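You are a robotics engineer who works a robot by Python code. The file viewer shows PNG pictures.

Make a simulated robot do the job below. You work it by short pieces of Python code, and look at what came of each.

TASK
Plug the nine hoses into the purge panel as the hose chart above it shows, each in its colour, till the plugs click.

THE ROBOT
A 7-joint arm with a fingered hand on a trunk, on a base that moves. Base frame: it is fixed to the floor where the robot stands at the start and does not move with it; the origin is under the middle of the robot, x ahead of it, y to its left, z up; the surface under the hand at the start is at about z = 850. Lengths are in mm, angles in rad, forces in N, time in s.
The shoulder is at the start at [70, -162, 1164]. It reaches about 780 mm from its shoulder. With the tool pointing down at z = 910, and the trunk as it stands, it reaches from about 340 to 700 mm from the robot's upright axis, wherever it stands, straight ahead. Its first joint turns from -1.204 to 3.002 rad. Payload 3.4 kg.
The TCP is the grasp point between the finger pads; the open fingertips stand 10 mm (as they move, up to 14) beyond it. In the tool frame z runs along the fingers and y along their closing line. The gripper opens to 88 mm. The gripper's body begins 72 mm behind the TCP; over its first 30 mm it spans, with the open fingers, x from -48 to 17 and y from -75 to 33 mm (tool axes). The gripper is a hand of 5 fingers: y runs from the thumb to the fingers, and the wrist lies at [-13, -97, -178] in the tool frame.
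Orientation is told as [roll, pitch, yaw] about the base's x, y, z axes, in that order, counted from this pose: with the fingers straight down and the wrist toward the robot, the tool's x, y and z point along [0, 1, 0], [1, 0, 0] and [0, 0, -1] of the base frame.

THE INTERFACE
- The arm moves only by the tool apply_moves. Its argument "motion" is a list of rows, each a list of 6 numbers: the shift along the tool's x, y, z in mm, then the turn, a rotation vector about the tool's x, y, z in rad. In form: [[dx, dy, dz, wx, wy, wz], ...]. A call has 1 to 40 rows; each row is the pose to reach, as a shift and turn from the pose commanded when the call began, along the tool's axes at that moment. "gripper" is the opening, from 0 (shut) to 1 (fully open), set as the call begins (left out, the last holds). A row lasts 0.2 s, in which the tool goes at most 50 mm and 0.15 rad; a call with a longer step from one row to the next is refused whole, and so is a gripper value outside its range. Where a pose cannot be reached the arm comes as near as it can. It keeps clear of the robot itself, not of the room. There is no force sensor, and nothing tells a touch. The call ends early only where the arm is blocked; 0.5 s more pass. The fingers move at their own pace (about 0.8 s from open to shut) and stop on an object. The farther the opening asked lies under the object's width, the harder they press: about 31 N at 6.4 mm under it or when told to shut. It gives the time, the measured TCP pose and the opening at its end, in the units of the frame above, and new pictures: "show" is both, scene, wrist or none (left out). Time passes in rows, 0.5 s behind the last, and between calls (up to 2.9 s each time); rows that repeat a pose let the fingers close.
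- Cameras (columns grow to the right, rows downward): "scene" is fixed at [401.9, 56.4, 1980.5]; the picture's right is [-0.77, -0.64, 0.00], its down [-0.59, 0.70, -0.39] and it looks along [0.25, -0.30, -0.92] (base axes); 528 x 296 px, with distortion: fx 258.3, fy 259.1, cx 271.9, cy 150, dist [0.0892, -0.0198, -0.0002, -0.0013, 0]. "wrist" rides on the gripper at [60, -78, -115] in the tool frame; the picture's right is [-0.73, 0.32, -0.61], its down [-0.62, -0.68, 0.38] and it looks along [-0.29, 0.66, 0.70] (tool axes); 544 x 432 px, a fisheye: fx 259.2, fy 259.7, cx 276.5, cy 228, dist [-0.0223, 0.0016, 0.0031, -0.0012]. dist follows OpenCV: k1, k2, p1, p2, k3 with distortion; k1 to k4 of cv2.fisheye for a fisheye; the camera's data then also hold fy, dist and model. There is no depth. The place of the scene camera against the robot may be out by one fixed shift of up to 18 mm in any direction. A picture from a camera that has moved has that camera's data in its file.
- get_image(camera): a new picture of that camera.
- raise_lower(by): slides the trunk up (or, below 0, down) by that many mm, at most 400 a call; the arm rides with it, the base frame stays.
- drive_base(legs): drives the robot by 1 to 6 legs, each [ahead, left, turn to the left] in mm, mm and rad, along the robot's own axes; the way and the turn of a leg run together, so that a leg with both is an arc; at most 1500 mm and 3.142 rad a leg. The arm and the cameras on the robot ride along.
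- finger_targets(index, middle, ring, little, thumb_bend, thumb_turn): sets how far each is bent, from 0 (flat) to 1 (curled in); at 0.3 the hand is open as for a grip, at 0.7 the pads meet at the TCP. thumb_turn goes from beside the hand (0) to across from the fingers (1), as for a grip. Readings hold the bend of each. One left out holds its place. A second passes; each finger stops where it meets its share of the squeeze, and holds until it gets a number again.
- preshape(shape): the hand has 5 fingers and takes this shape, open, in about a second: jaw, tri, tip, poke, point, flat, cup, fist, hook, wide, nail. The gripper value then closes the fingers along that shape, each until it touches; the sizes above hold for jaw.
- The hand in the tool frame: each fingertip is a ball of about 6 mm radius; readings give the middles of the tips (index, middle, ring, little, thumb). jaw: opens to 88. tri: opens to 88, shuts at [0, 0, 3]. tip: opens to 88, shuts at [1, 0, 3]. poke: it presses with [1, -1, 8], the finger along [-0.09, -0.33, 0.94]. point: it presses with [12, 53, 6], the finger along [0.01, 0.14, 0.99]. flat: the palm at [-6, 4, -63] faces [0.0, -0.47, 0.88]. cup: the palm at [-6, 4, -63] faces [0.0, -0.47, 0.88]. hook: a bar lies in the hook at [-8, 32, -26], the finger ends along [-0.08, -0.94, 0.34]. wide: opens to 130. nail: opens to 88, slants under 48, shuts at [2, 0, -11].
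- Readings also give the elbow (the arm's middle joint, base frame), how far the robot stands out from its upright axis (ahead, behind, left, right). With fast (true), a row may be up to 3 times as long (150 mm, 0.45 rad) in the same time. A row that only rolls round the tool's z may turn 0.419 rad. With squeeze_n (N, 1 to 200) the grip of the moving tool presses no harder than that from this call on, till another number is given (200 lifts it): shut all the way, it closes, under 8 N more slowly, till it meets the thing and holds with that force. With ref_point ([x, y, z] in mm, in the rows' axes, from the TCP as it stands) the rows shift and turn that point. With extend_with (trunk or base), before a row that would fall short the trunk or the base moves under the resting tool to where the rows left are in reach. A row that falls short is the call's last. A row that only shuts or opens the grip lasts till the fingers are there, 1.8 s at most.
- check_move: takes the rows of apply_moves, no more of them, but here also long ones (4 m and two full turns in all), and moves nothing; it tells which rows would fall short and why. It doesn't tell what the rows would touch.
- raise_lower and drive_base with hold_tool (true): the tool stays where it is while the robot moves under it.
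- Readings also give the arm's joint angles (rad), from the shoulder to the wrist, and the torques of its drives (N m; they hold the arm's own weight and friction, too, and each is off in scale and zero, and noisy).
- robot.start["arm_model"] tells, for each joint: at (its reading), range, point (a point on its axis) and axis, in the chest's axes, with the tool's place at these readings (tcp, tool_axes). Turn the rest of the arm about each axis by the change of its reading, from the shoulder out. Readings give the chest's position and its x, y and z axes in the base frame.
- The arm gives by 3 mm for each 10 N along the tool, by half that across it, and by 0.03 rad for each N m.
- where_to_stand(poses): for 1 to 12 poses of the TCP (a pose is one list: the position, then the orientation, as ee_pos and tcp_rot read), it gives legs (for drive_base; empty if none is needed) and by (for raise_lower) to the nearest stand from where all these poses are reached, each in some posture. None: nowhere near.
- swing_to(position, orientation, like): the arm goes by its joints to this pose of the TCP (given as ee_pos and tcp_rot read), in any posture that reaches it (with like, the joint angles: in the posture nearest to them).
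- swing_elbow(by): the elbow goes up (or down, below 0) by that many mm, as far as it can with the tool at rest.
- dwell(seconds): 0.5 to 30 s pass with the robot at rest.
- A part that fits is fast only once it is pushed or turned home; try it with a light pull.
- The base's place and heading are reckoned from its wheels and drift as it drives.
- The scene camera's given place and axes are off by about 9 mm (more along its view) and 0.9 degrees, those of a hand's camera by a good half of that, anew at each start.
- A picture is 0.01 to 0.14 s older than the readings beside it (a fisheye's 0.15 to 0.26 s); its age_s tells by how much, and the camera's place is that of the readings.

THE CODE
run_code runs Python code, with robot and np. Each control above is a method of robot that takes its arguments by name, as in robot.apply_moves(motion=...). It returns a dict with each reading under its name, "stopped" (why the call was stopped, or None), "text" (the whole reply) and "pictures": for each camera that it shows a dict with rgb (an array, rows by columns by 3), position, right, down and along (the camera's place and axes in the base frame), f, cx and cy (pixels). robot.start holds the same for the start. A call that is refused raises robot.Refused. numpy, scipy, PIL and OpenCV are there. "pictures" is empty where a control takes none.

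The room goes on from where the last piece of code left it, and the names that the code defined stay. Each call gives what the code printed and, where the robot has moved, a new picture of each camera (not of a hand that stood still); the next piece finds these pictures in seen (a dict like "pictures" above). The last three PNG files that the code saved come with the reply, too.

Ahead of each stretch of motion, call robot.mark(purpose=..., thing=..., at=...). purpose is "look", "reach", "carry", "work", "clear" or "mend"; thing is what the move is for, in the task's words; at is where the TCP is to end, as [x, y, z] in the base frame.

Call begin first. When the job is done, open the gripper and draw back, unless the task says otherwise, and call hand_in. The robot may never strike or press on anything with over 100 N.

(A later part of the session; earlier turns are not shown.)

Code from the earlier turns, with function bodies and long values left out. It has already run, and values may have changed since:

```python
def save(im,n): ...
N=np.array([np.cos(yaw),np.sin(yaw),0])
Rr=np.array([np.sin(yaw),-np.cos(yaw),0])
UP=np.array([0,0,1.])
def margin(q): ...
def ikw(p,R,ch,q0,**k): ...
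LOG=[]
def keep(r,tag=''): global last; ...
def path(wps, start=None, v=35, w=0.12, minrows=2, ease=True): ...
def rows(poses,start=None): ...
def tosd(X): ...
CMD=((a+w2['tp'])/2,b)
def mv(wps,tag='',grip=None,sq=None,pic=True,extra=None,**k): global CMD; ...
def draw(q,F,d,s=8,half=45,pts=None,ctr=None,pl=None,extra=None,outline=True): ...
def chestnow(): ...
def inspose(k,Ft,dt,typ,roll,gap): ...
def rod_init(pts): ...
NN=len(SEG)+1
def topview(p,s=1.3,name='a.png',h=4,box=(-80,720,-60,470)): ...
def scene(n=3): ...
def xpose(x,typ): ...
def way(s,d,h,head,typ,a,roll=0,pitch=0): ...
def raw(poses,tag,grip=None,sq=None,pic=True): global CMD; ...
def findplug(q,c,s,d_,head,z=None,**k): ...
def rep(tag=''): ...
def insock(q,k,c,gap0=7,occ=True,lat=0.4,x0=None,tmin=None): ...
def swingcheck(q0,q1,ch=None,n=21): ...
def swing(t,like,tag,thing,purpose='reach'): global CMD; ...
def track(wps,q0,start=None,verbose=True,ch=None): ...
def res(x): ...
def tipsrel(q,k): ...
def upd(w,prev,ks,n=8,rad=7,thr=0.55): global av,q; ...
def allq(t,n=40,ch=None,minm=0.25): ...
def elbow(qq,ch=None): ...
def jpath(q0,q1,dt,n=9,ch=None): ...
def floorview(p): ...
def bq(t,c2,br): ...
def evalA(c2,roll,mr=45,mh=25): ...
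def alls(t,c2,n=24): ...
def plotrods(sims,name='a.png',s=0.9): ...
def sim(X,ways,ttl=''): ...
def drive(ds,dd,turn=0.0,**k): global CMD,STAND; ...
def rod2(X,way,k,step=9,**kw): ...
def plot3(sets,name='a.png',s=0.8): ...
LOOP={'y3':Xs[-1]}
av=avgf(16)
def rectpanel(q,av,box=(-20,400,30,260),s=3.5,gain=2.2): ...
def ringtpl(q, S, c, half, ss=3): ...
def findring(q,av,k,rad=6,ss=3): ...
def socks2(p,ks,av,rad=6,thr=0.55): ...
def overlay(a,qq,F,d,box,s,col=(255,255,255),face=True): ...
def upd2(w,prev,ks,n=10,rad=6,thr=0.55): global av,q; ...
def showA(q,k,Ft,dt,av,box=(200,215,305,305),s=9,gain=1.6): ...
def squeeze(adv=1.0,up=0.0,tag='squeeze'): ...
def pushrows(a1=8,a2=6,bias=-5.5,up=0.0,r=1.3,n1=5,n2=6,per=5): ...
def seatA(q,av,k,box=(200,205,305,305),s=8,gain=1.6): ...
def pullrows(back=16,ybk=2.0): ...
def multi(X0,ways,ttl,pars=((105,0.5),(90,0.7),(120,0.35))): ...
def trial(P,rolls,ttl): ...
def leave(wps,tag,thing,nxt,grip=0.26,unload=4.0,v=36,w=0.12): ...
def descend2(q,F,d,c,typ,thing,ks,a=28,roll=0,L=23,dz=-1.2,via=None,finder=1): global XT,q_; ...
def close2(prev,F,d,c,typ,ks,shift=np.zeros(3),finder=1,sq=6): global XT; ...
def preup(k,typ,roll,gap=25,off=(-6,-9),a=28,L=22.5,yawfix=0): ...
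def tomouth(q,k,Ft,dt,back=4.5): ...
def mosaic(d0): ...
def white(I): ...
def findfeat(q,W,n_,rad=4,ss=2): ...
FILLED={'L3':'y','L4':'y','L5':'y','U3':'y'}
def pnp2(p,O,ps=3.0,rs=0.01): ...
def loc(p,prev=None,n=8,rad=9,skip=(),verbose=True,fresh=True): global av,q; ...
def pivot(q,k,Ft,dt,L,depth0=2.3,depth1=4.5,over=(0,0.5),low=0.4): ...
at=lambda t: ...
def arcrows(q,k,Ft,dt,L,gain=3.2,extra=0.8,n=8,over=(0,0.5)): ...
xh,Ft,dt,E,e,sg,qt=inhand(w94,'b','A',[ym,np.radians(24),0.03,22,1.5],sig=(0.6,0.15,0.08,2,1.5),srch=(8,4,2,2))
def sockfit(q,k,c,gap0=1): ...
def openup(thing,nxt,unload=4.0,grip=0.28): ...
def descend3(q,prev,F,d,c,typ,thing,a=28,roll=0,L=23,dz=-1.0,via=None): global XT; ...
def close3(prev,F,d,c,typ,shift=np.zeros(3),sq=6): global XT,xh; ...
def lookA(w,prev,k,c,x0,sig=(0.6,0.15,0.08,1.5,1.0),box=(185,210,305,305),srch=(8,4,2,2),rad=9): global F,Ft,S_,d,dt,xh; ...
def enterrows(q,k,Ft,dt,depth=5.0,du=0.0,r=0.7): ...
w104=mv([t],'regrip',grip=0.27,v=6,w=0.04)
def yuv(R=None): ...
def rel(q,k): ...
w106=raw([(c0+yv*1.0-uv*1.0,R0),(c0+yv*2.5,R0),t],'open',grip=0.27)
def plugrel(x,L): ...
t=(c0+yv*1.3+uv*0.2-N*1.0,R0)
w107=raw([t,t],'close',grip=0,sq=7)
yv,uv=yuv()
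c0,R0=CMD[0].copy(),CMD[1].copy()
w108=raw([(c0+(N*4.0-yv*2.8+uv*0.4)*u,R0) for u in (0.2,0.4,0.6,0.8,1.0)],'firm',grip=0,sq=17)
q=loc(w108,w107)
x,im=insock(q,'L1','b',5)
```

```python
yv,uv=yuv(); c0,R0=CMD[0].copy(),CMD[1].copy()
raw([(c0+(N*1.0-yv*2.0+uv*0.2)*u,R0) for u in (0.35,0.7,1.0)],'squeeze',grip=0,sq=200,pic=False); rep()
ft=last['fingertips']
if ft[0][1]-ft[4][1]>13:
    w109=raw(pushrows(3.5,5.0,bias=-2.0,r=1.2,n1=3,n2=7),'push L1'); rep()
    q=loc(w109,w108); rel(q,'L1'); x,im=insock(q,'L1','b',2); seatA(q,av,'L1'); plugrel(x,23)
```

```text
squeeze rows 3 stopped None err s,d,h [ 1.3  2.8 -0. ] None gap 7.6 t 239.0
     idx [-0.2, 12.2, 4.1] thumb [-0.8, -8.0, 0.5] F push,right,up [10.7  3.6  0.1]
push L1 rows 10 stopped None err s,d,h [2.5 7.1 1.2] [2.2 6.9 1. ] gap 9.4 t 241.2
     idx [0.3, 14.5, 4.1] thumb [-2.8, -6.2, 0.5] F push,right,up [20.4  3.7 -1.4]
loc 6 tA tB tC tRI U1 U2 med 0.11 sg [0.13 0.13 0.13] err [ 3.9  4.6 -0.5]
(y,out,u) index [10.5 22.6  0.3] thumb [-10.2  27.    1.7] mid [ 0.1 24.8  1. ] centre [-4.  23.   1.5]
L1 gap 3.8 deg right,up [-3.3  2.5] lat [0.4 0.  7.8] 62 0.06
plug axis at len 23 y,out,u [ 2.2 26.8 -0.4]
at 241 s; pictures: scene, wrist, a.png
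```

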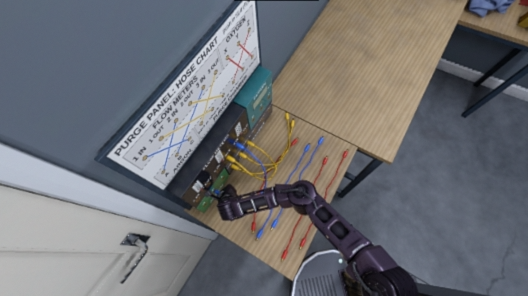

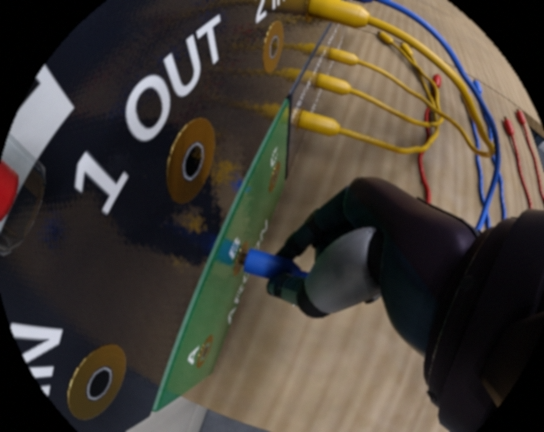

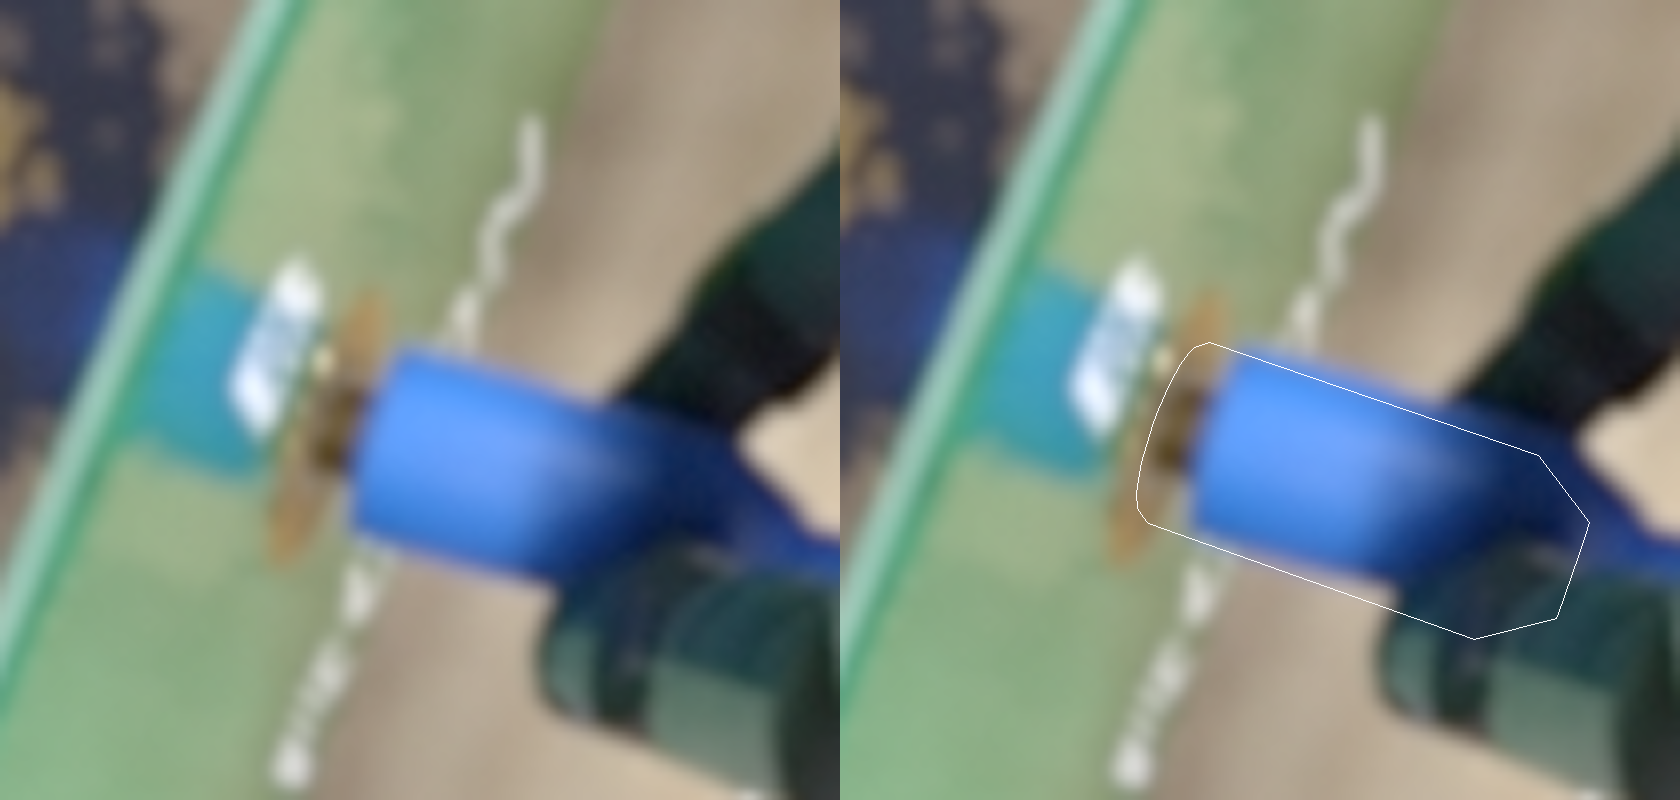

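```python
w110=raw(pushrows(0.0,2.5,bias=-3.6,up=0.6,r=1.3,n1=3,n2=6),'push2 L1'); rep()
q=loc(w110,w109); rel(q,'L1'); x,im=insock(q,'L1','b',2); seatA(q,av,'L1'); plugrel(x,23)
```

```text
push2 L1 rows 9 stopped None err s,d,h [ 3.   5.8 -2.3] [ 2.8  6.8 -0.6] gap 9.6 t 243.3
     idx [0.2, 15.5, 3.8] thumb [-1.2, -6.2, 0.3] F push,right,up [13.9  4.7 -5.2]
loc 7 tA tC tRI tm0r U0 U1! U2 med 0.31 sg [0.11 0.17 0.06] err [ 4.4  2.8 -1.1]
(y,out,u) index [ 8.6 18.6  0.7] thumb [-13.1  21.4   3. ] mid [-2.3 20.   1.8] centre [-6.9 18.7  1.8]
L1 gap -0.2 deg right,up [-0.2  2. ] lat [-0.   0.1  7.9] 60 0.05
plug axis at len 23 y,out,u [ 0.3 22.8 -0.7]
at 243 s; pictures: scene, wrist, a.png
```

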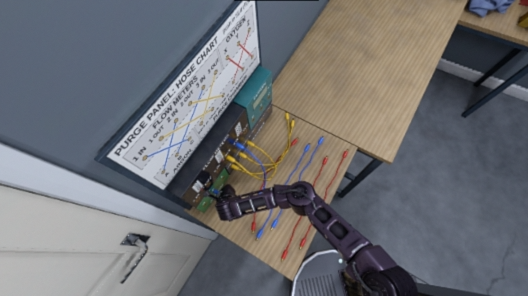

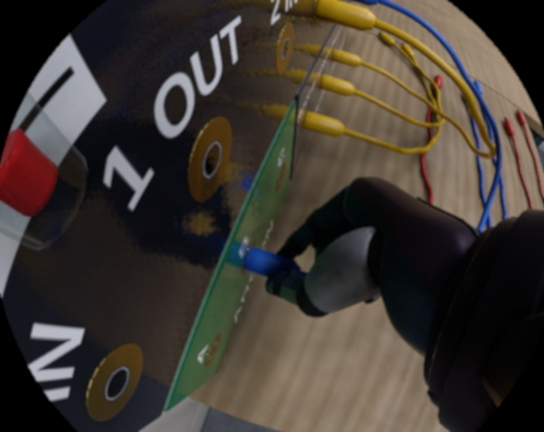

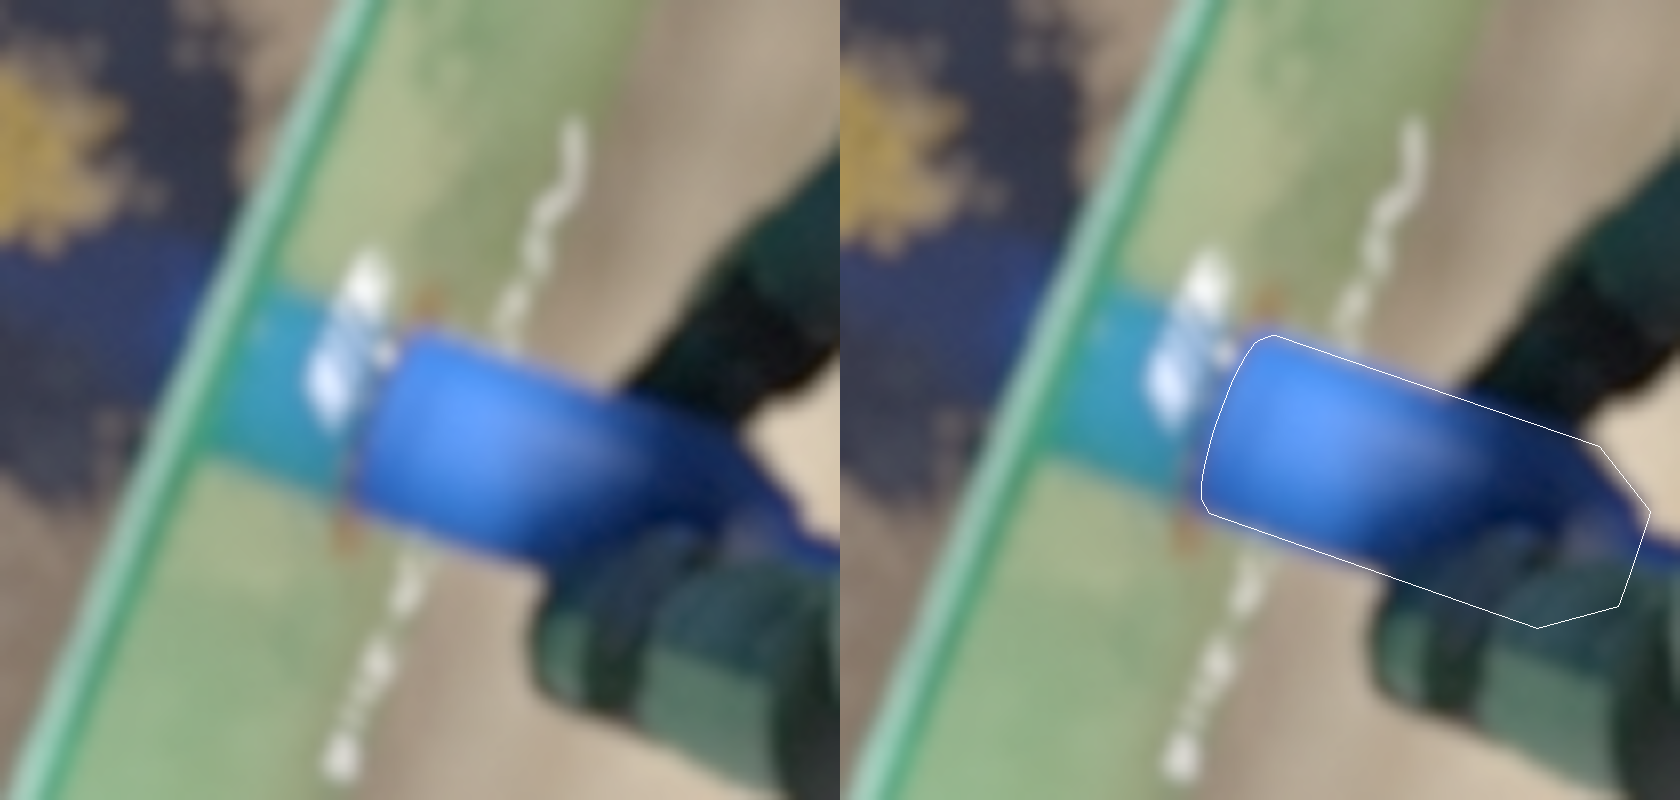

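```python
robot.mark(purpose='work',thing='blue plug in socket B',at=[float(v) for v in CMD[0]-N*13])
w111=raw(pullrows(12.5,3.5),'pull L1'); rep()
q=loc(w111,w110); rel(q,'L1'); x,im=insock(q,'L1','b',0); seatA(q,av,'L1')
save(topview(scene(),1.6),'b.png')
```

```text
pull L1 rows 3 stopped None err s,d,h [-1.6 -3.1 -1.4] [-1.6 -3.  -1.6] gap 9.8 t 244.3
     idx [0.3, 13.8, 2.2] thumb [2.5, -7.2, 1.2] F push,right,up [-5.  -0.2  0.1]
loc 7 tA tB tC tRI U0 U1 U2 med 0.08 sg [0.09 0.15 0.09] err [ 1.1 -6.3 -0.6]
(y,out,u) index [ 7.1 22.6  1.3] thumb [-13.9  21.3   3.4] mid [-3.4 22.   2.4] centre [-6.7 22.1  1. ]
L1 gap -0.3 deg right,up [-0.1  3.6] lat [-0.  0.  8.] 59 0.05
at 244 s; pictures: scene, wrist, a.png, b.png
```

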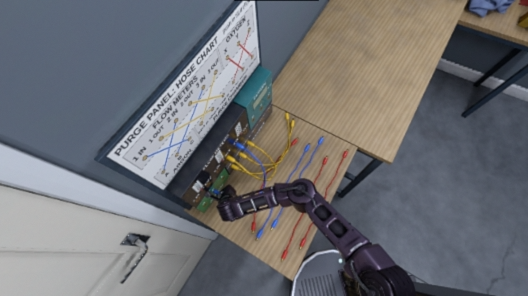

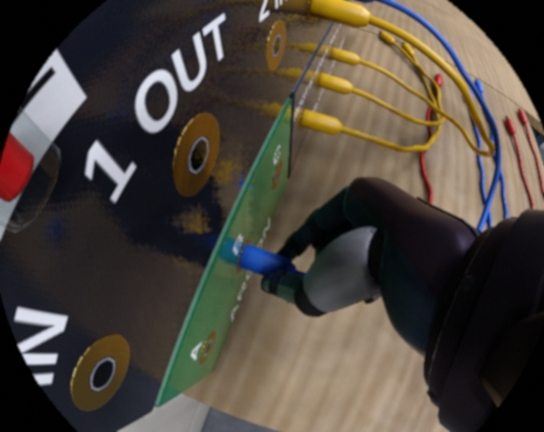

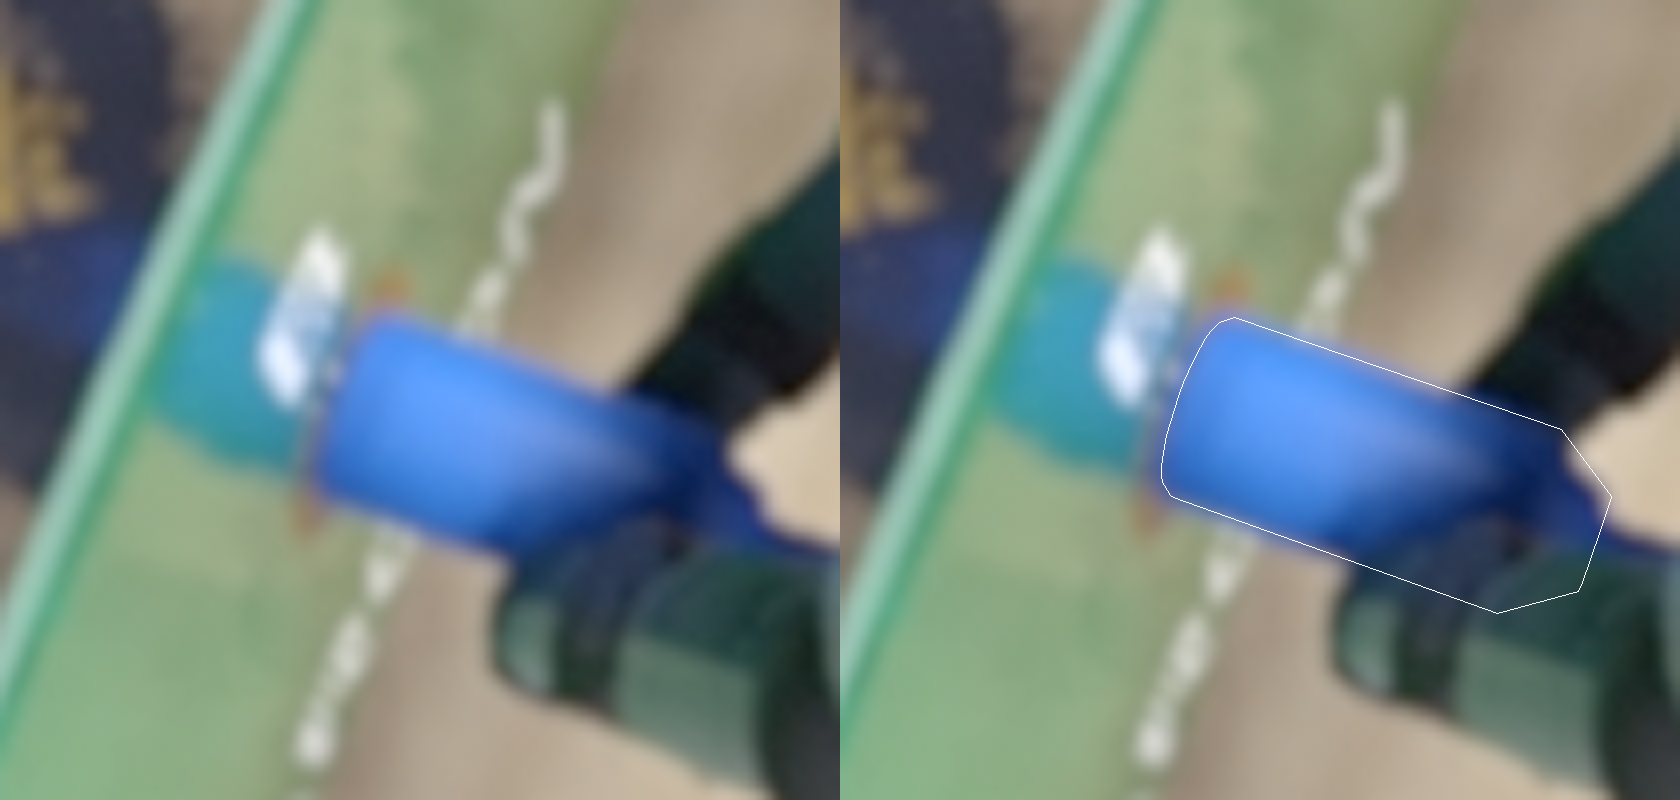

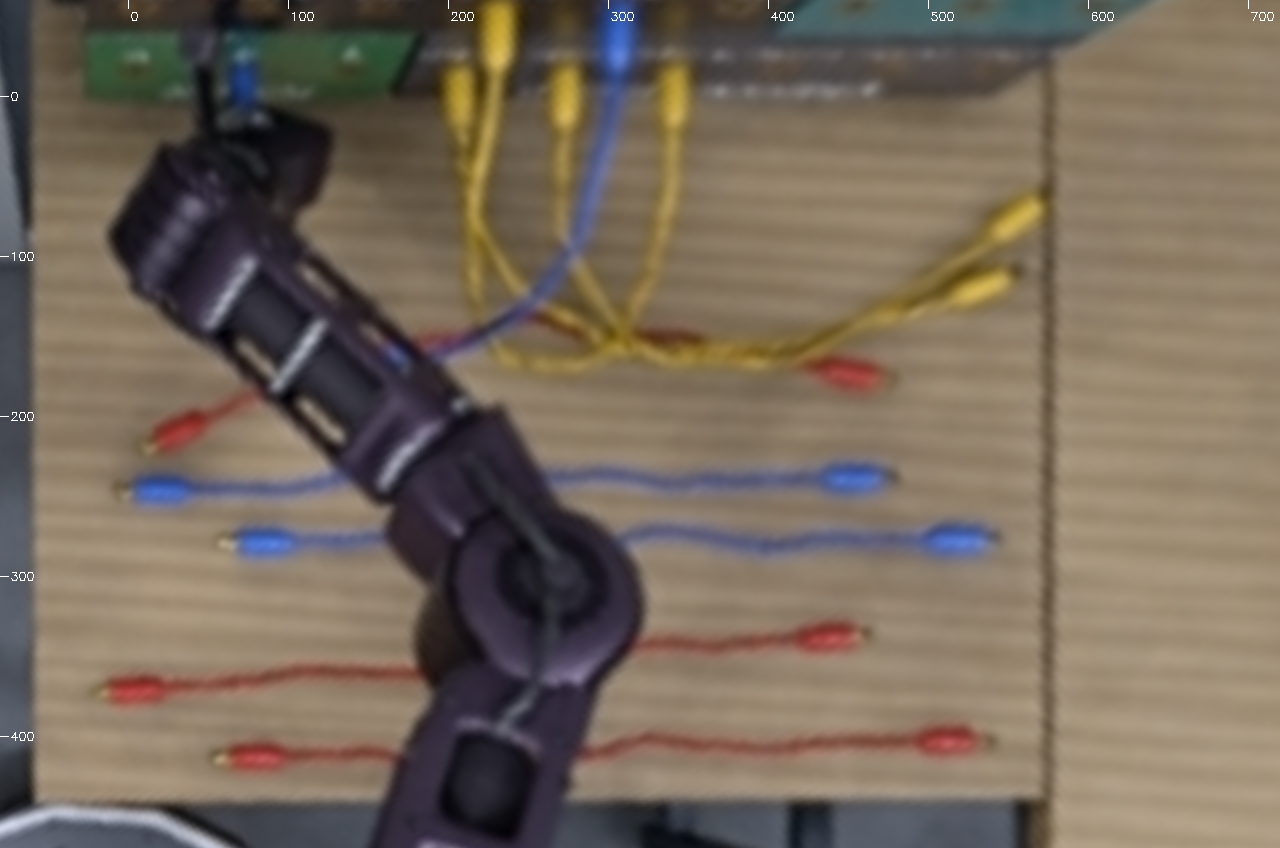

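```python
yv,uv=yuv()
c0,R0=CMD[0]+N*3.5+yv*3.0,CMD[1].copy()
pre=way(24,241.5,7.4+32,90,'A',28,0)
wps=[(c0+uv*26-N*14,R0),way(62,100,112,22,'A',30,16),way(36,205,95,72,'A',28,5),pre]
Q=track(wps,last['joint angles'])
print(Q[::3].round(2))
```

```text
end [ 1.81  1.79 -2.57  2.03 -2.86  0.44 -1.18] margin 0.0 max step 0.82 J6 0.44 1.26 err 37.8
[[ 0.64  1.19 -0.92  1.36 -2.43  1.26 -0.29]
 [ 0.65  1.39 -1.06  1.67 -2.4   1.19 -0.35]
 [ 0.61  1.51 -1.15  1.87 -2.51  1.07 -0.41]
 [ 0.55  1.59 -1.21  2.   -2.69  0.93 -0.46]
 [ 1.05  1.64 -1.79  2.07 -2.86  0.8  -0.58]
 [ 1.88  1.79 -2.57  2.09 -2.86  0.64 -1.02]]
at 244 s; pictures: none, as the robot has not moved
```

```python
ch=chestnow(); print(tosd(ch[0]))
for nm,t in (('b2L',way(24,241.5,7.4,90,'A',28,0)),('b2L r10',way(24,241.5,7.4,90,'A',28,10)),('b3L',way(87,277,7.4,90,'A',28,0)),('L2',preup('L2','A',21,gap=0,off=(0,0))),('L0',preup('L0','A',21,gap=0,off=(0,0)))):
    print(nm)
    for qq in allq(t,n=40,minm=0.1): print('   ',qq.round(2),round(margin(qq),2),elbow(qq))
```

```text
[-25.82  748.771 438.333]
b2L
    [-0.68  1.    0.05  1.89  0.16 -0.48  1.68] 0.47 [298. 481. 291.]
    [-0.63  0.78  0.21  1.89  0.45 -0.56  1.18] 0.52 [284. 524. 248.]
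    [-0.56  0.59  0.34  1.89 -2.54  0.68 -2.31] 0.32 [257. 557. 211.]
    [-0.52  1.34 -0.4   1.89 -0.35 -0.52  2.52] 0.49 [284. 409. 353.]
    [-0.37  0.25  0.61  1.89  0.68 -0.95  0.34] 0.47 [174. 595. 155.]
    [ 0.06  1.45 -1.11  1.89 -0.5  -0.59  2.81] 0.19 [266. 379. 376.]
    [ 0.86  1.45 -1.99  1.89  2.57  0.65 -0.17] 0.29 [250. 361. 388.]
    [ 2.84  1.73  2.44  1.89 -0.44 -0.56  2.69] 0.12 [275. 392. 366.]
b2L r10
    [-0.63  1.18 -0.05  1.84  0.49 -0.46  1.63] 0.52 [293. 440. 324.]
    [-0.61  0.96  0.14  1.84 -2.45  0.61 -1.93] 0.41 [290. 482. 278.]
    [-0.6   0.93  0.16  1.84  0.71 -0.63  1.17] 0.55 [289. 487. 273.]
    [-0.51  0.67  0.34  1.84 -2.37  0.84 -2.31] 0.49 [258. 529. 219.]
    [-0.39  0.44  0.51  1.84  0.75 -1.04  0.56] 0.37 [209. 557. 175.]
    [-0.02  1.47 -0.94  1.84 -0.11 -0.39  2.52] 0.48 [267. 379. 382.]
    [ 0.35  1.48 -1.35  1.84 -0.19 -0.39  2.64] 0.36 [261. 372. 388.]
b3L
    [-0.98  0.9   0.29  1.91  0.21 -0.32  1.55] 0.17 [326. 534. 312.]
    [-0.85  0.65  0.43  1.91  0.73 -0.47  0.81] 0.3 [303. 585. 261.]
    [-0.79  0.55  0.49  1.91 -2.33  0.55 -2.51] 0.36 [287. 601. 241.]
    [-0.49  0.18  0.8   1.91  0.89 -0.97  0.11] 0.44 [186. 636. 164.]
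    [-0.4   1.56 -0.89  1.91  2.26  0.68  0.08] 0.6 [276. 384. 406.]
    [-0.05  1.56 -1.25  1.91  2.26  0.69  0.08] 0.6 [275. 383. 406.]
    [ 0.52  1.56 -1.83  1.91  2.26  0.69  0.09] 0.6 [274. 381. 407.]
    [2.7  1.59 2.28 1.91 2.26 0.68 0.07] 0.26 [276. 384. 406.]
L2
    [ 0.47  1.13 -0.65  1.1   0.75 -1.15  2.53] 0.26 [196. 347. 318.]
    [ 0.51  1.15 -0.72  1.1  -2.36  1.14 -0.59] 0.28 [196. 345. 323.]
    [ 0.62  0.36  0.93  1.1  -0.51 -1.28  1.55] 0.14 [ 29. 373. 219.]
    [ 0.74  1.22 -1.13  1.1  -2.22  1.04 -0.5 ] 0.38 [195. 333. 349.]
    [ 0.93  0.24  1.43  1.1   2.21  1.03 -1.9 ] 0.39 [-33. 347. 264.]
    [ 0.98  0.23  1.5   1.1  -1.   -0.98  1.2 ] 0.43 [-38. 343. 274.]
    [ 1.16  1.23 -1.79  1.1  -2.04  0.9  -0.39] 0.52 [184. 319. 380.]
    [ 1.26  0.28  1.95  1.1  -1.37 -0.68  1.04] 0.62 [-49. 314. 339.]
    [ 1.34  0.31  2.08  1.1   1.64  0.58 -2.13] 0.49 [-44. 306. 358.]
L0
    [ 0.82  0.93 -1.    1.06  0.7  -1.3   2.72] 0.12 [119. 318. 311.]
    [ 1.01  0.02  1.37  1.06 -1.18 -1.    1.54] 0.41 [-99. 370. 278.]
    [ 1.07  0.98 -1.49  1.07 -2.21  1.17 -0.29] 0.25 [116. 303. 346.]
    [ 1.14  0.98 -1.62  1.06  0.99 -1.13  2.88] 0.12 [113. 300. 355.]
    [ 1.22  0.02  1.76  1.06 -1.51 -0.76  1.47] 0.42 [-115.  353.  326.]
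    [ 1.29  0.04  1.89  1.06  1.5   0.68 -1.67] 0.44 [-115.  346.  342.]
    [ 1.39  0.94 -2.1   1.07 -1.93  0.98 -0.17] 0.44 [ 96. 289. 387.]
at 244 s; pictures: none, as the robot has not moved
```

```python
for tag,r in LOG[-32:]:
    if 'joint angles' in r: print(tag.ljust(10),r['joint angles'],tosd(np.array(r['ee_pos'])).round(),np.round(r['tcp_rot'],2))
def chkp(wps,v=45,w=0.13):
    ps=path(wps,start=CMD,v=v,w=w,ease=False); 
    if len(ps)>40: ps=ps[::-1][::int(np.ceil(len(ps)/40))][::-1]
    r=robot.check_move(motion=rows(ps,CMD)); print(len(ps),r['text'][:700]); return r
for ro in (0,4):
    wps=[(c0+uv*26-N*14,R0),way(62,100,112,22,'A',30,18),way(36,205,95,72,'A',28,12),way(24,241.5,39,90,'A',28,ro),way(24,241.5,8,90,'A',28,ro)]
    r=chkp(wps)
print(r.keys())
```

```text
pre b1L    [0.122, 1.105, -0.436, 1.339, -2.594, 0.33, -1.813] [-2. 58. 53.] [ 0.49 -0.18  0.16]
down       [0.384, 1.023, -0.745, 1.033, -2.33, 0.192, -2.019] [-6. 37. 13.] [ 0.49 -0.14  0.14]
close      [0.384, 1.023, -0.747, 1.033, -2.33, 0.192, -2.019] [-6. 39. 13.] [ 0.49 -0.14  0.14]
pull b1    [0.279, 1.066, -0.859, 2.18, -2.759, 0.859, -1.623] [-182.  344.   76.] [0.49 0.05 0.7 ]
pre U4     [-0.82, 1.422, 0.607, 1.292, -2.049, 1.068, -0.838] [250.  49. 159.] [ 0.5   0.42 -1.36]
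near U4    [-0.874, 1.581, 0.393, 1.187, -1.861, 0.862, -0.778] [246.  35. 140.] [ 0.5   0.42 -1.36]
pivot U4   [-0.773, 1.475, 0.539, 1.201, -1.976, 1.035, -0.895] [258.  36. 167.] [ 0.5   0.42 -1.36]
hook U4    [-0.848, 1.611, 0.358, 1.143, -1.803, 0.855, -0.822] [249.  28. 148.] [ 0.5   0.42 -1.36]
arc U4     [-0.742, 1.494, 0.485, 1.178, -1.95, 1.018, -0.901] [259.  33. 168.] [ 0.5   0.42 -1.36]
squeeze    [-0.745, 1.506, 0.471, 1.171, -1.936, 1.004, -0.895] [257.  32. 168.] [ 0.5   0.42 -1.36]
push U4    [-0.855, 1.656, 0.36, 1.066, -1.705, 0.867, -0.908] [254.  21. 170.] [ 0.49  0.42 -1.37]
pull U4    [-0.724, 1.532, 0.424, 1.168, -1.916, 0.99, -0.88] [251.  25. 168.] [ 0.5   0.42 -1.35]
open       [-0.749, 1.576, 0.377, 1.134, -1.847, 0.942, -0.881] [253.  24. 168.] [ 0.5   0.42 -1.36]
pre b1R    [-0.412, 0.983, 0.012, 1.908, -2.859, 0.78, -1.494] [ -4. 189.  47.] [0.49 0.   0.  ]
down       [-0.34, 0.953, -0.082, 1.784, -2.827, 0.716, -1.536] [ -4. 189.  11.] [0.47 0.05 0.01]
close      [-0.339, 0.951, -0.084, 1.782, -2.829, 0.717, -1.536] [ -4. 189.  11.] [0.47 0.05 0.01]
pre L1     [0.414, 0.997, -0.471, 1.288, -2.588, 1.377, -0.524] [62. 51. 60.] [ 0.49  0.37 -1.4 ]
enter L1   [0.534, 1.033, -0.66, 1.206, -2.505, 1.304, -0.497] [65. 39. 60.] [ 0.49  0.37 -1.4 ]
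squeeze    [0.604, 1.073, -0.789, 1.208, -2.442, 1.278, -0.461] [64. 36. 63.] [ 0.49  0.37 -1.4 ]
push L1    [0.695, 1.038, -0.867, 1.096, -2.414, 1.248, -0.504] [62. 28. 64.] [ 0.48  0.37 -1.4 ]
push2 L1   [0.709, 1.026, -0.871, 1.087, -2.421, 1.26, -0.504] [58. 25. 65.] [ 0.48  0.36 -1.41]
unload     [0.681, 1.054, -0.869, 1.143, -2.421, 1.258, -0.471] [59. 27. 64.] [ 0.49  0.36 -1.4 ]
regrip     [0.614, 1.086, -0.871, 1.236, -2.491, 1.229, -0.325] [62. 33. 60.] [ 0.57  0.37 -1.39]
close      [0.616, 1.082, -0.873, 1.229, -2.492, 1.225, -0.328] [62. 34. 60.] [ 0.57  0.37 -1.39]
squeeze    [0.623, 1.068, -0.876, 1.223, -2.492, 1.239, -0.33] [59. 35. 55.] [ 0.56  0.36 -1.4 ]
open       [0.62, 1.084, -0.871, 1.229, -2.489, 1.227, -0.333] [64. 32. 61.] [ 0.57  0.37 -1.4 ]
close      [0.614, 1.087, -0.871, 1.234, -2.489, 1.225, -0.328] [64. 34. 60.] [ 0.57  0.37 -1.39]
firm       [0.627, 1.077, -0.873, 1.218, -2.489, 1.232, -0.339] [63. 33. 61.] [ 0.57  0.36 -1.4 ]
squeeze    [0.632, 1.073, -0.873, 1.215, -2.489, 1.236, -0.344] [61. 32. 63.] [ 0.57  0.36 -1.4 ]
push L1    [0.658, 1.052, -0.874, 1.162, -2.484, 1.229, -0.379] [61. 27. 65.] [ 0.56  0.37 -1.4 ]
push2 L1   [0.672, 1.04, -0.876, 1.145, -2.489, 1.234, -0.387] [58. 24. 63.] [ 0.56  0.36 -1.4 ]
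pull L1    [0.641, 1.07, -0.874, 1.213, -2.496, 1.234, -0.344] [57. 27. 63.] [ 0.57  0.36 -1.39]
15 would fall short: row 12, 13, 14, 15 (row 12: joint 5 at its end (1 is at the shoulder); short by 6.0 mm and 0.052 rad; another posture of the arm reaches the last pose; with extend_with the robot looks for a place from which the rows are in reach)
fingertips at the last pose, as now bent (base frame): [[528.0, 35.0, 857.0], [518.0, 2.0, 900.0], [519.0, -13.0, 899.0], [520.0, -24.0, 897.0], [508.0, 32.0, 860.0]]
14 would fall short: row 12, 13, 14 (row 12: joint 3, 5 at its end (1 is at the shoulder); short by 3.0 mm and 0.017 rad; another posture of the arm reaches the last pose; with extend_with the robot looks for a place from which the rows are in reach)
fingertips at the last pose, as now bent (base frame): [[528.0, 35.0, 856.0], [521.0, 2.0, 900.0], [522.0, -13.0, 899.0], [522.0, -24.0, 898.0], [508.0, 32.0, 860.0]]
dict_keys(['stopped', 'text', 'would fall short', 'fingertips at the last pose, as now bent (base frame)', 'pictures'])
at 244 s; pictures: scene, wrist
```

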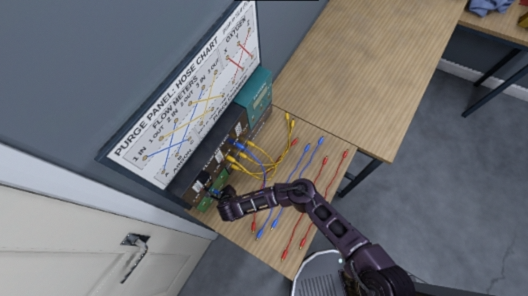

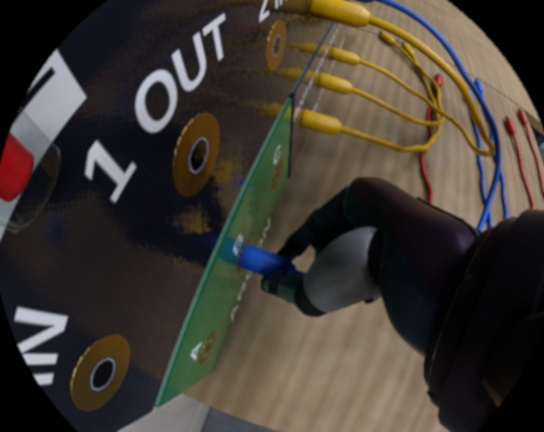

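```python
ret=[(c0+uv*26-N*14,R0),way(60,80,112,12,'A',31,19)]
Q=track(ret,last['joint angles'])
pre=way(22,241.5,48,90,'A',28,0); pk=way(24,241.5,8,90,'A',28,0)
for seed in ([-0.63,0.78,0.21,1.95,-2.65,0.62,-1.96],[-0.58,0.66,0.3,1.95,-2.55,0.66,-2.2]):
    q1,e,er=ikw(pre[0],pre[1],chestnow(),seed,wreg=0.03,wlim=0.003); print(q1.round(2),round(e,2),elbow(q1)); swingcheck(Q[-1],q1)
    track([pk],q1,start=pre)
```

```text
end [ 0.68  1.37 -1.06  1.65 -2.38  1.23 -0.31] margin 0.16 max step 0.11 J6 1.23 1.26 err 0.0
[-0.69  0.81  0.32  2.02 -2.64  0.67 -1.95] 0.01 [295. 523. 263.]
tcp path [[61, 82, 114], [-14, 125, 78], [-58, 173, 55], [-66, 209, 45], [-38, 231, 43], [24, 241, 50]] min d 74 min h 28
end [-0.61  0.7   0.27  1.89 -2.62  0.61 -2.12] margin 0.23 max step 0.09 J6 0.61 0.64 err 0.0
[-0.63  0.68  0.38  2.02 -2.56  0.75 -2.16] 0.01 [277. 545. 234.]
tcp path [[61, 82, 114], [-28, 129, 79], [-79, 179, 59], [-88, 215, 51], [-54, 233, 48], [24, 241, 50]] min d 74 min h 32
end [-0.57  0.6   0.33  1.89 -2.55  0.67 -2.29] margin 0.31 max step 0.07 J6 0.67 0.71 err 0.0
at 244 s; pictures: none, as the robot has not moved
```

```python
def letgo(thing,nxt,shift,grip=0.27):
    robot.mark(purpose='clear',thing=thing,at=[float(a) for a in nxt]); s=(CMD[0]+shift,CMD[1]); raw([s,s],'open',grip=grip,pic=False)
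letgo('blue plug in socket B',ret[-1][0],N*3.5+yv*3.0)
mv(ret,'retreat',pic=False,v=26)
w112=swing(pre,[-0.66,0.75,0.35,2.02,-2.6,0.71,-2.05],'pre b2L','second blue hose, left plug')
FREE=last
q=loc(w112,None,rad=12)
F,d,E=findplug(q,'b',1,241.5,90,srch=(10,5,3,2))
save(draw(q,F,d,s=5,half=70,pts=E[:,:2]),'a.png')
```

```text
open rows 2 stopped None err s,d,h [-0.4 -1.8 -1.7] None gap 26.3 t 245.2
retreat rows 5 stopped None err [-0.4  0.3 -0.8] None [-0.003 -0.     0.002] gap 25.9 q [0.532, 1.339, -0.871, 1.653, -2.403, 1.271, -0.351] t 246.9
pre b2L None [ 0.1 -0.2 -0.2] 0.006 [-0.661, 0.771, 0.342, 2.021, -2.597, 0.714, -2.03] [2.3, -7.4, 1287.1] 249.9
loc 19 t1IN t1OUT t2IN t2OUT tA tB tC tRI tHI tTI tARG tm0r tm1l tm1r U0 U1 U2 L0 L2 med 0.18 sg [0.69 0.53 1.07] err [ 0.3  2.2 -1.2]
plug face [  1.7 248.    7.4] head 91.1 rb 7.5 44 0.02 [0.15 0.14 0.02]
at 250 s; pictures: scene, wrist, a.png
```

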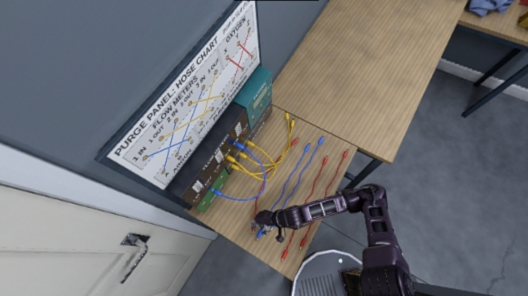

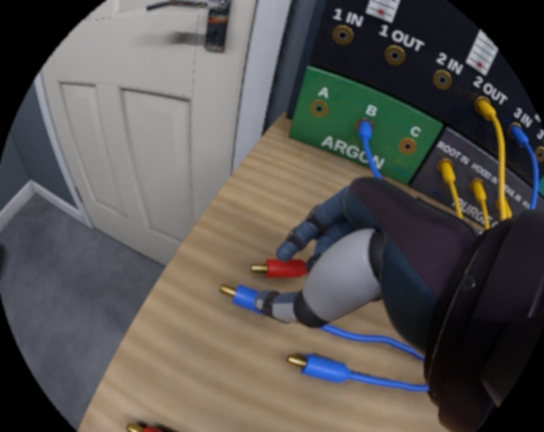

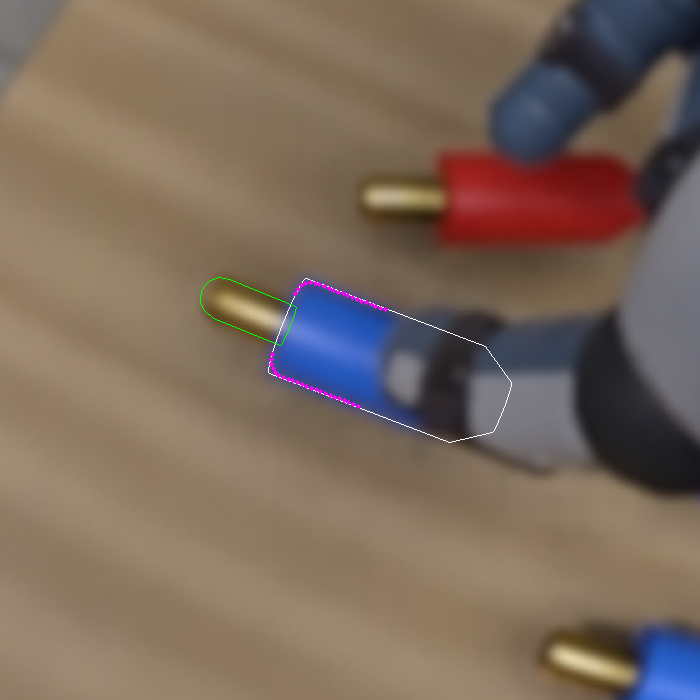

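```python
Fr,dr,_=findplug(q,'r',12,222,115,srch=(10,5,3,2)); F3,d3,_=findplug(q,'b',66,279,90,srch=(10,5,3,2))
print('red axis behind',tosd(Fr-dr*15).round(1),tosd(Fr-dr*30).round(1))
w113,q,F,d=descend3(q,w112,F,d,'b','A','second blue hose, left plug',a=28,roll=0,L=24,dz=-0.3); rep()
```

```text
plug face [ 15.1 217.6   7.4] head 115.4 rb 7.52 68 0.14 [0.14 0.14 0.01]
plug face [ 65.8 280.3   7.4] head 91.3 rb 7.56 84 0.03 [0.11 0.16 0.01]
red axis behind [ 28.7 211.2   7.4] [ 42.2 204.7   7.4]
down rows 5 stopped None err [0.5 0.1 1.1] [-1.3 -1.  -1.7] [ 0.002  0.002 -0.003] gap 26.0 q [-0.632, 0.752, 0.248, 1.89, -2.602, 0.572, -2.091] t 251.2
loc 12 t1OUT t2IN tA tB tC tRI tHI tARG U1 U2 L0 L2 med 0.17 sg [0.9  0.79 1.68] err [-0.2  0.5  1. ]
plug [  1.9 248.1   7.4] 91.4 7.48 110 0.05 pinch [ 25.2 245.9   9.3] [-0.4, 17.8, 3.7] [-0.1, -19.2, 2.1]
in tool y -1.6 tilt 28.2 yaw -0.1 len 23.3 drop 1.9
     idx [-0.4, 17.8, 3.7] thumb [-0.1, -19.2, 2.1] F push,right,up [-1.5 -2.6  0.6]
at 251 s; pictures: scene, wrist, a.png
```

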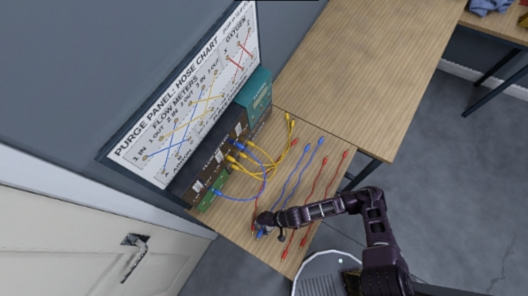

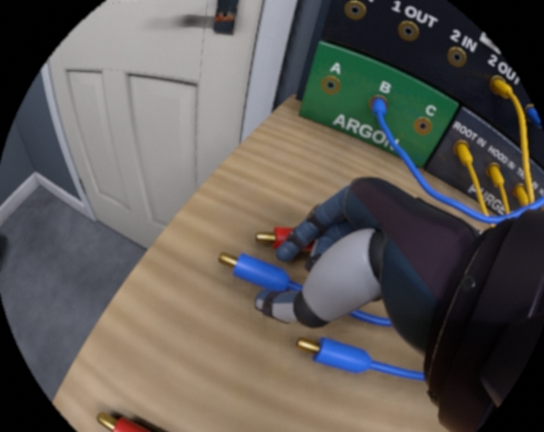

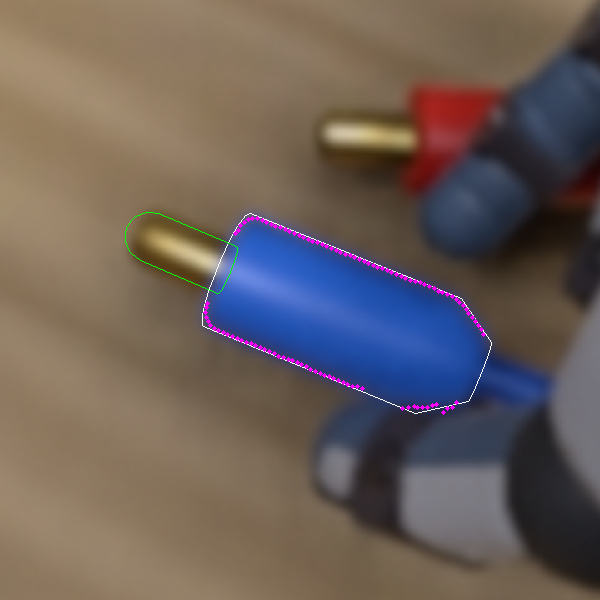

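```python
w114=close3(w113,F,d,'b','A',shift=-UP*0.7-N*0.6,sq=6); rep()
```

```text
close rows 2 stopped None err s,d,h [-0.3  0.5  0.5] [ 0.1  1.9 -0.2] gap 9.8 t 252.6
loc 12 t1OUT t2IN tA tB tC tRI tHI tARG U1 U2 L0 L2 med 0.14 sg [0.92 0.79 1.59] err [-0.2  1.8 -0.6]
pinch [ 25.2 247.7   7. ] [0.4, 10.6, 3.0] [0.5, -12.6, 3.1]
in tool y 0.2 tilt 28.2 yaw -0.1 len 23.3 drop -0.4
inhand y -1.0 tilt 29.1 yaw 0.2 len 23.3 drop -0.8 rb 7.60 73 0.04 [0.4 1.5 1.  0.1 0.6]
     idx [0.4, 10.6, 3.0] thumb [0.5, -12.6, 3.1] F push,right,up [-0.9 -2.   0.8]
at 253 s; pictures: scene, wrist, a.png
```

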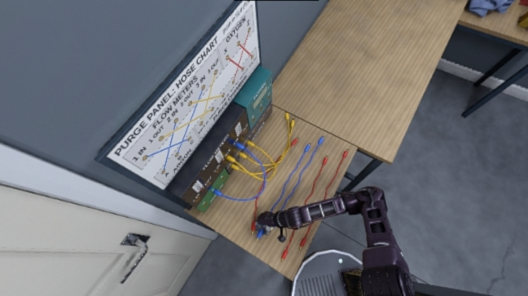

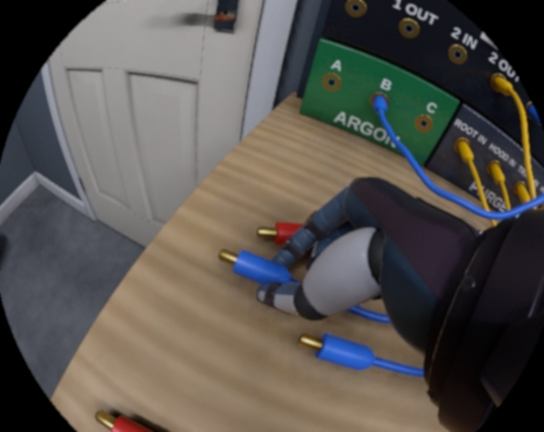

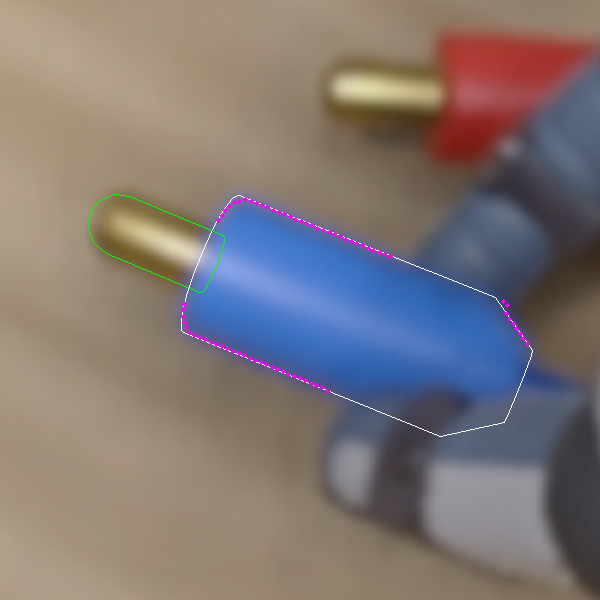

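```python
print(LOOP if 'LOOP' in globals() else None, NN)
save(topview(scene(),1.6),'b.png')
```

```text
{'y3': array([[193.   ,   1.   , 163.   ],
       [193.   ,  35.   , 163.   ],
       [192.553,  50.371, 161.515],
       [191.518,  65.284, 157.591],
       [190.199,  79.534, 151.715],
       [188.891,  93.044, 144.276],
       [187.882, 105.803, 135.568],
       [187.461, 117.812, 125.811],
       [187.925, 129.041, 115.179],
       [189.578, 139.409, 103.829],
       [192.721, 148.759,  91.943],
       [197.625, 156.85 ,  79.757],
       [204.491, 163.365,  67.599],
       [213.387, 167.931,  55.907],
       [224.189, 170.179,  45.217],
       [236.536, 169.82 ,  36.112],
       [249.835, 166.727,  29.13 ],
       [263.334, 160.995,  24.654],
       [276.256, 152.93 ,  22.819],
       [287.938, 142.983,  23.493],
       [297.933, 131.639,  26.314],
       [306.037, 119.321,  30.771],
       [312.255, 106.327,  36.282],
       [316.741,  92.814,  42.249],
       [319.732,  78.823,  48.072],
       [321.502,  64.337,  53.128],
       [322.332,  49.358,  56.747],
       [322.51 ,  34.   ,  58.202],
       [322.51 ,   0.   ,  58.202]]), 'b1': array([[ 64.   ,   1.   ,  58.   ],
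       [ 64.   ,  35.   ,  58.   ],
       [ 64.658,  50.401,  57.236],
       [ 66.751,  65.573,  55.397],
       [ 70.376,  80.361,  52.916],
       [ 75.605,  94.615,  50.208],
       [ 82.48 , 108.175,  47.659],
       [ 90.998, 120.85 ,  45.626],
       [101.088, 132.417,  44.434],
       [112.598, 142.626,  44.358],
       [125.287, 151.218,  45.612],
       [138.831, 157.959,  48.329],
       [152.841, 162.659,  52.549],
       [166.898, 165.206,  58.22 ],
       [180.592, 165.571,  65.202],
       [193.559, 163.809,  73.291],
       [205.509, 160.047,  82.238],
       [216.24 , 154.456,  91.777],
       [225.638, 147.232, 101.64 ],
       [233.669, 138.568, 111.569],
       [240.358, 128.638, 121.322],
       [245.781, 117.594, 130.667],
       [250.037, 105.554, 139.373],
       [253.244,  92.616, 147.202],
       [255.524,  78.869, 153.888],
       [256.999,  64.412, 159.132],
       [257.787,  49.385, 162.588],
       [258.008,  34.   , 163.872],
       [258.008,   0.   , 163.872]])} 29
at 253 s; pictures: b.png
```

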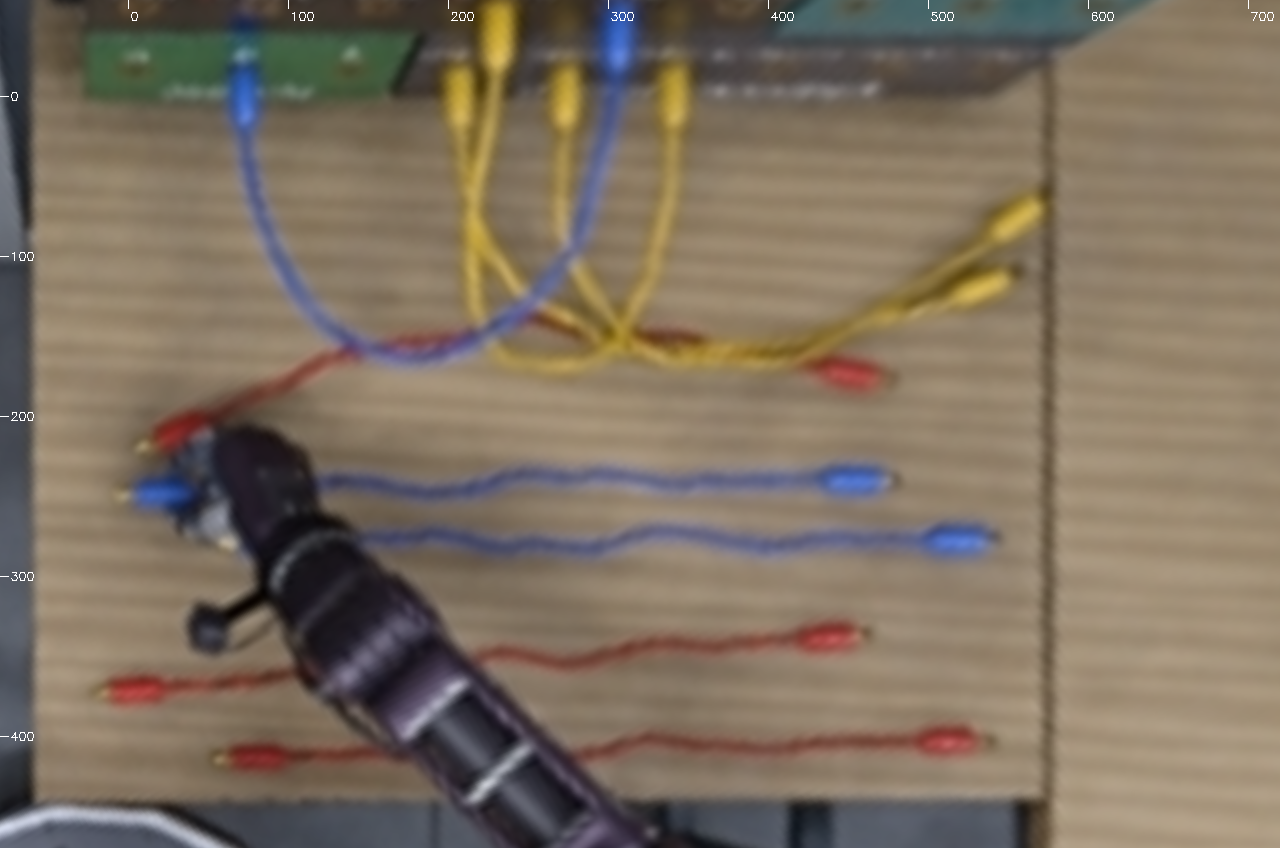

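```python
X0=rod_init(np.array([[1.9,248],[130,240],[190,246],[250,236],[350,240],[471,238]]))
ways=[[(25,248,7.4,91),(27,244,45,88),(55,205,98,62),(105,130,108,22),(127,75,80,3),(129,50,58,0),(129,23,58,0)]]
plotrods(multi(X0,ways,'b2',pars=((125,0.35),(105,0.5))))
Fth,dth=xpose([xh[0],np.radians(28.5),0,23.3,0],'A')
t=inspose('L2',Fth,dth,'A',21,25)
wps=[way(27,244,45,88,'A',28,2),way(55,205,98,62,'A',28,12),way(105,130,108,22,'A',28,20),way(127,78,80,3,'A',28,21),t]
r=chkp(wps+[inspose('L2',Fth,dth,'A',21,-8)]); Q=track(wps,last['joint angles'])
```

```text
b2 125 0.35 after pull (array([439., 259.,   8.]), -104) end (array([439., 259.,   8.]), -104) h behind [7. 6. 5. 5. 4. 4.]
b2 105 0.5 after pull (array([446., 244.,   8.]), -99) end (array([446., 244.,   8.]), -99) h behind [7. 6. 5. 4. 4. 4.]
15 every row is in reach
fingertips at the last pose, as now bent (base frame): [[758.0, -42.0, 904.0], [730.0, -48.0, 943.0], [714.0, -47.0, 943.0], [703.0, -48.0, 944.0], [754.0, -21.0, 912.0]]
end [ 0.27  1.14 -0.43  1.26 -2.47  1.22 -0.56] margin 0.16 max step 0.23 J6 0.72 1.26 err 0.1
at 253 s; pictures: scene, wrist, a.png
```

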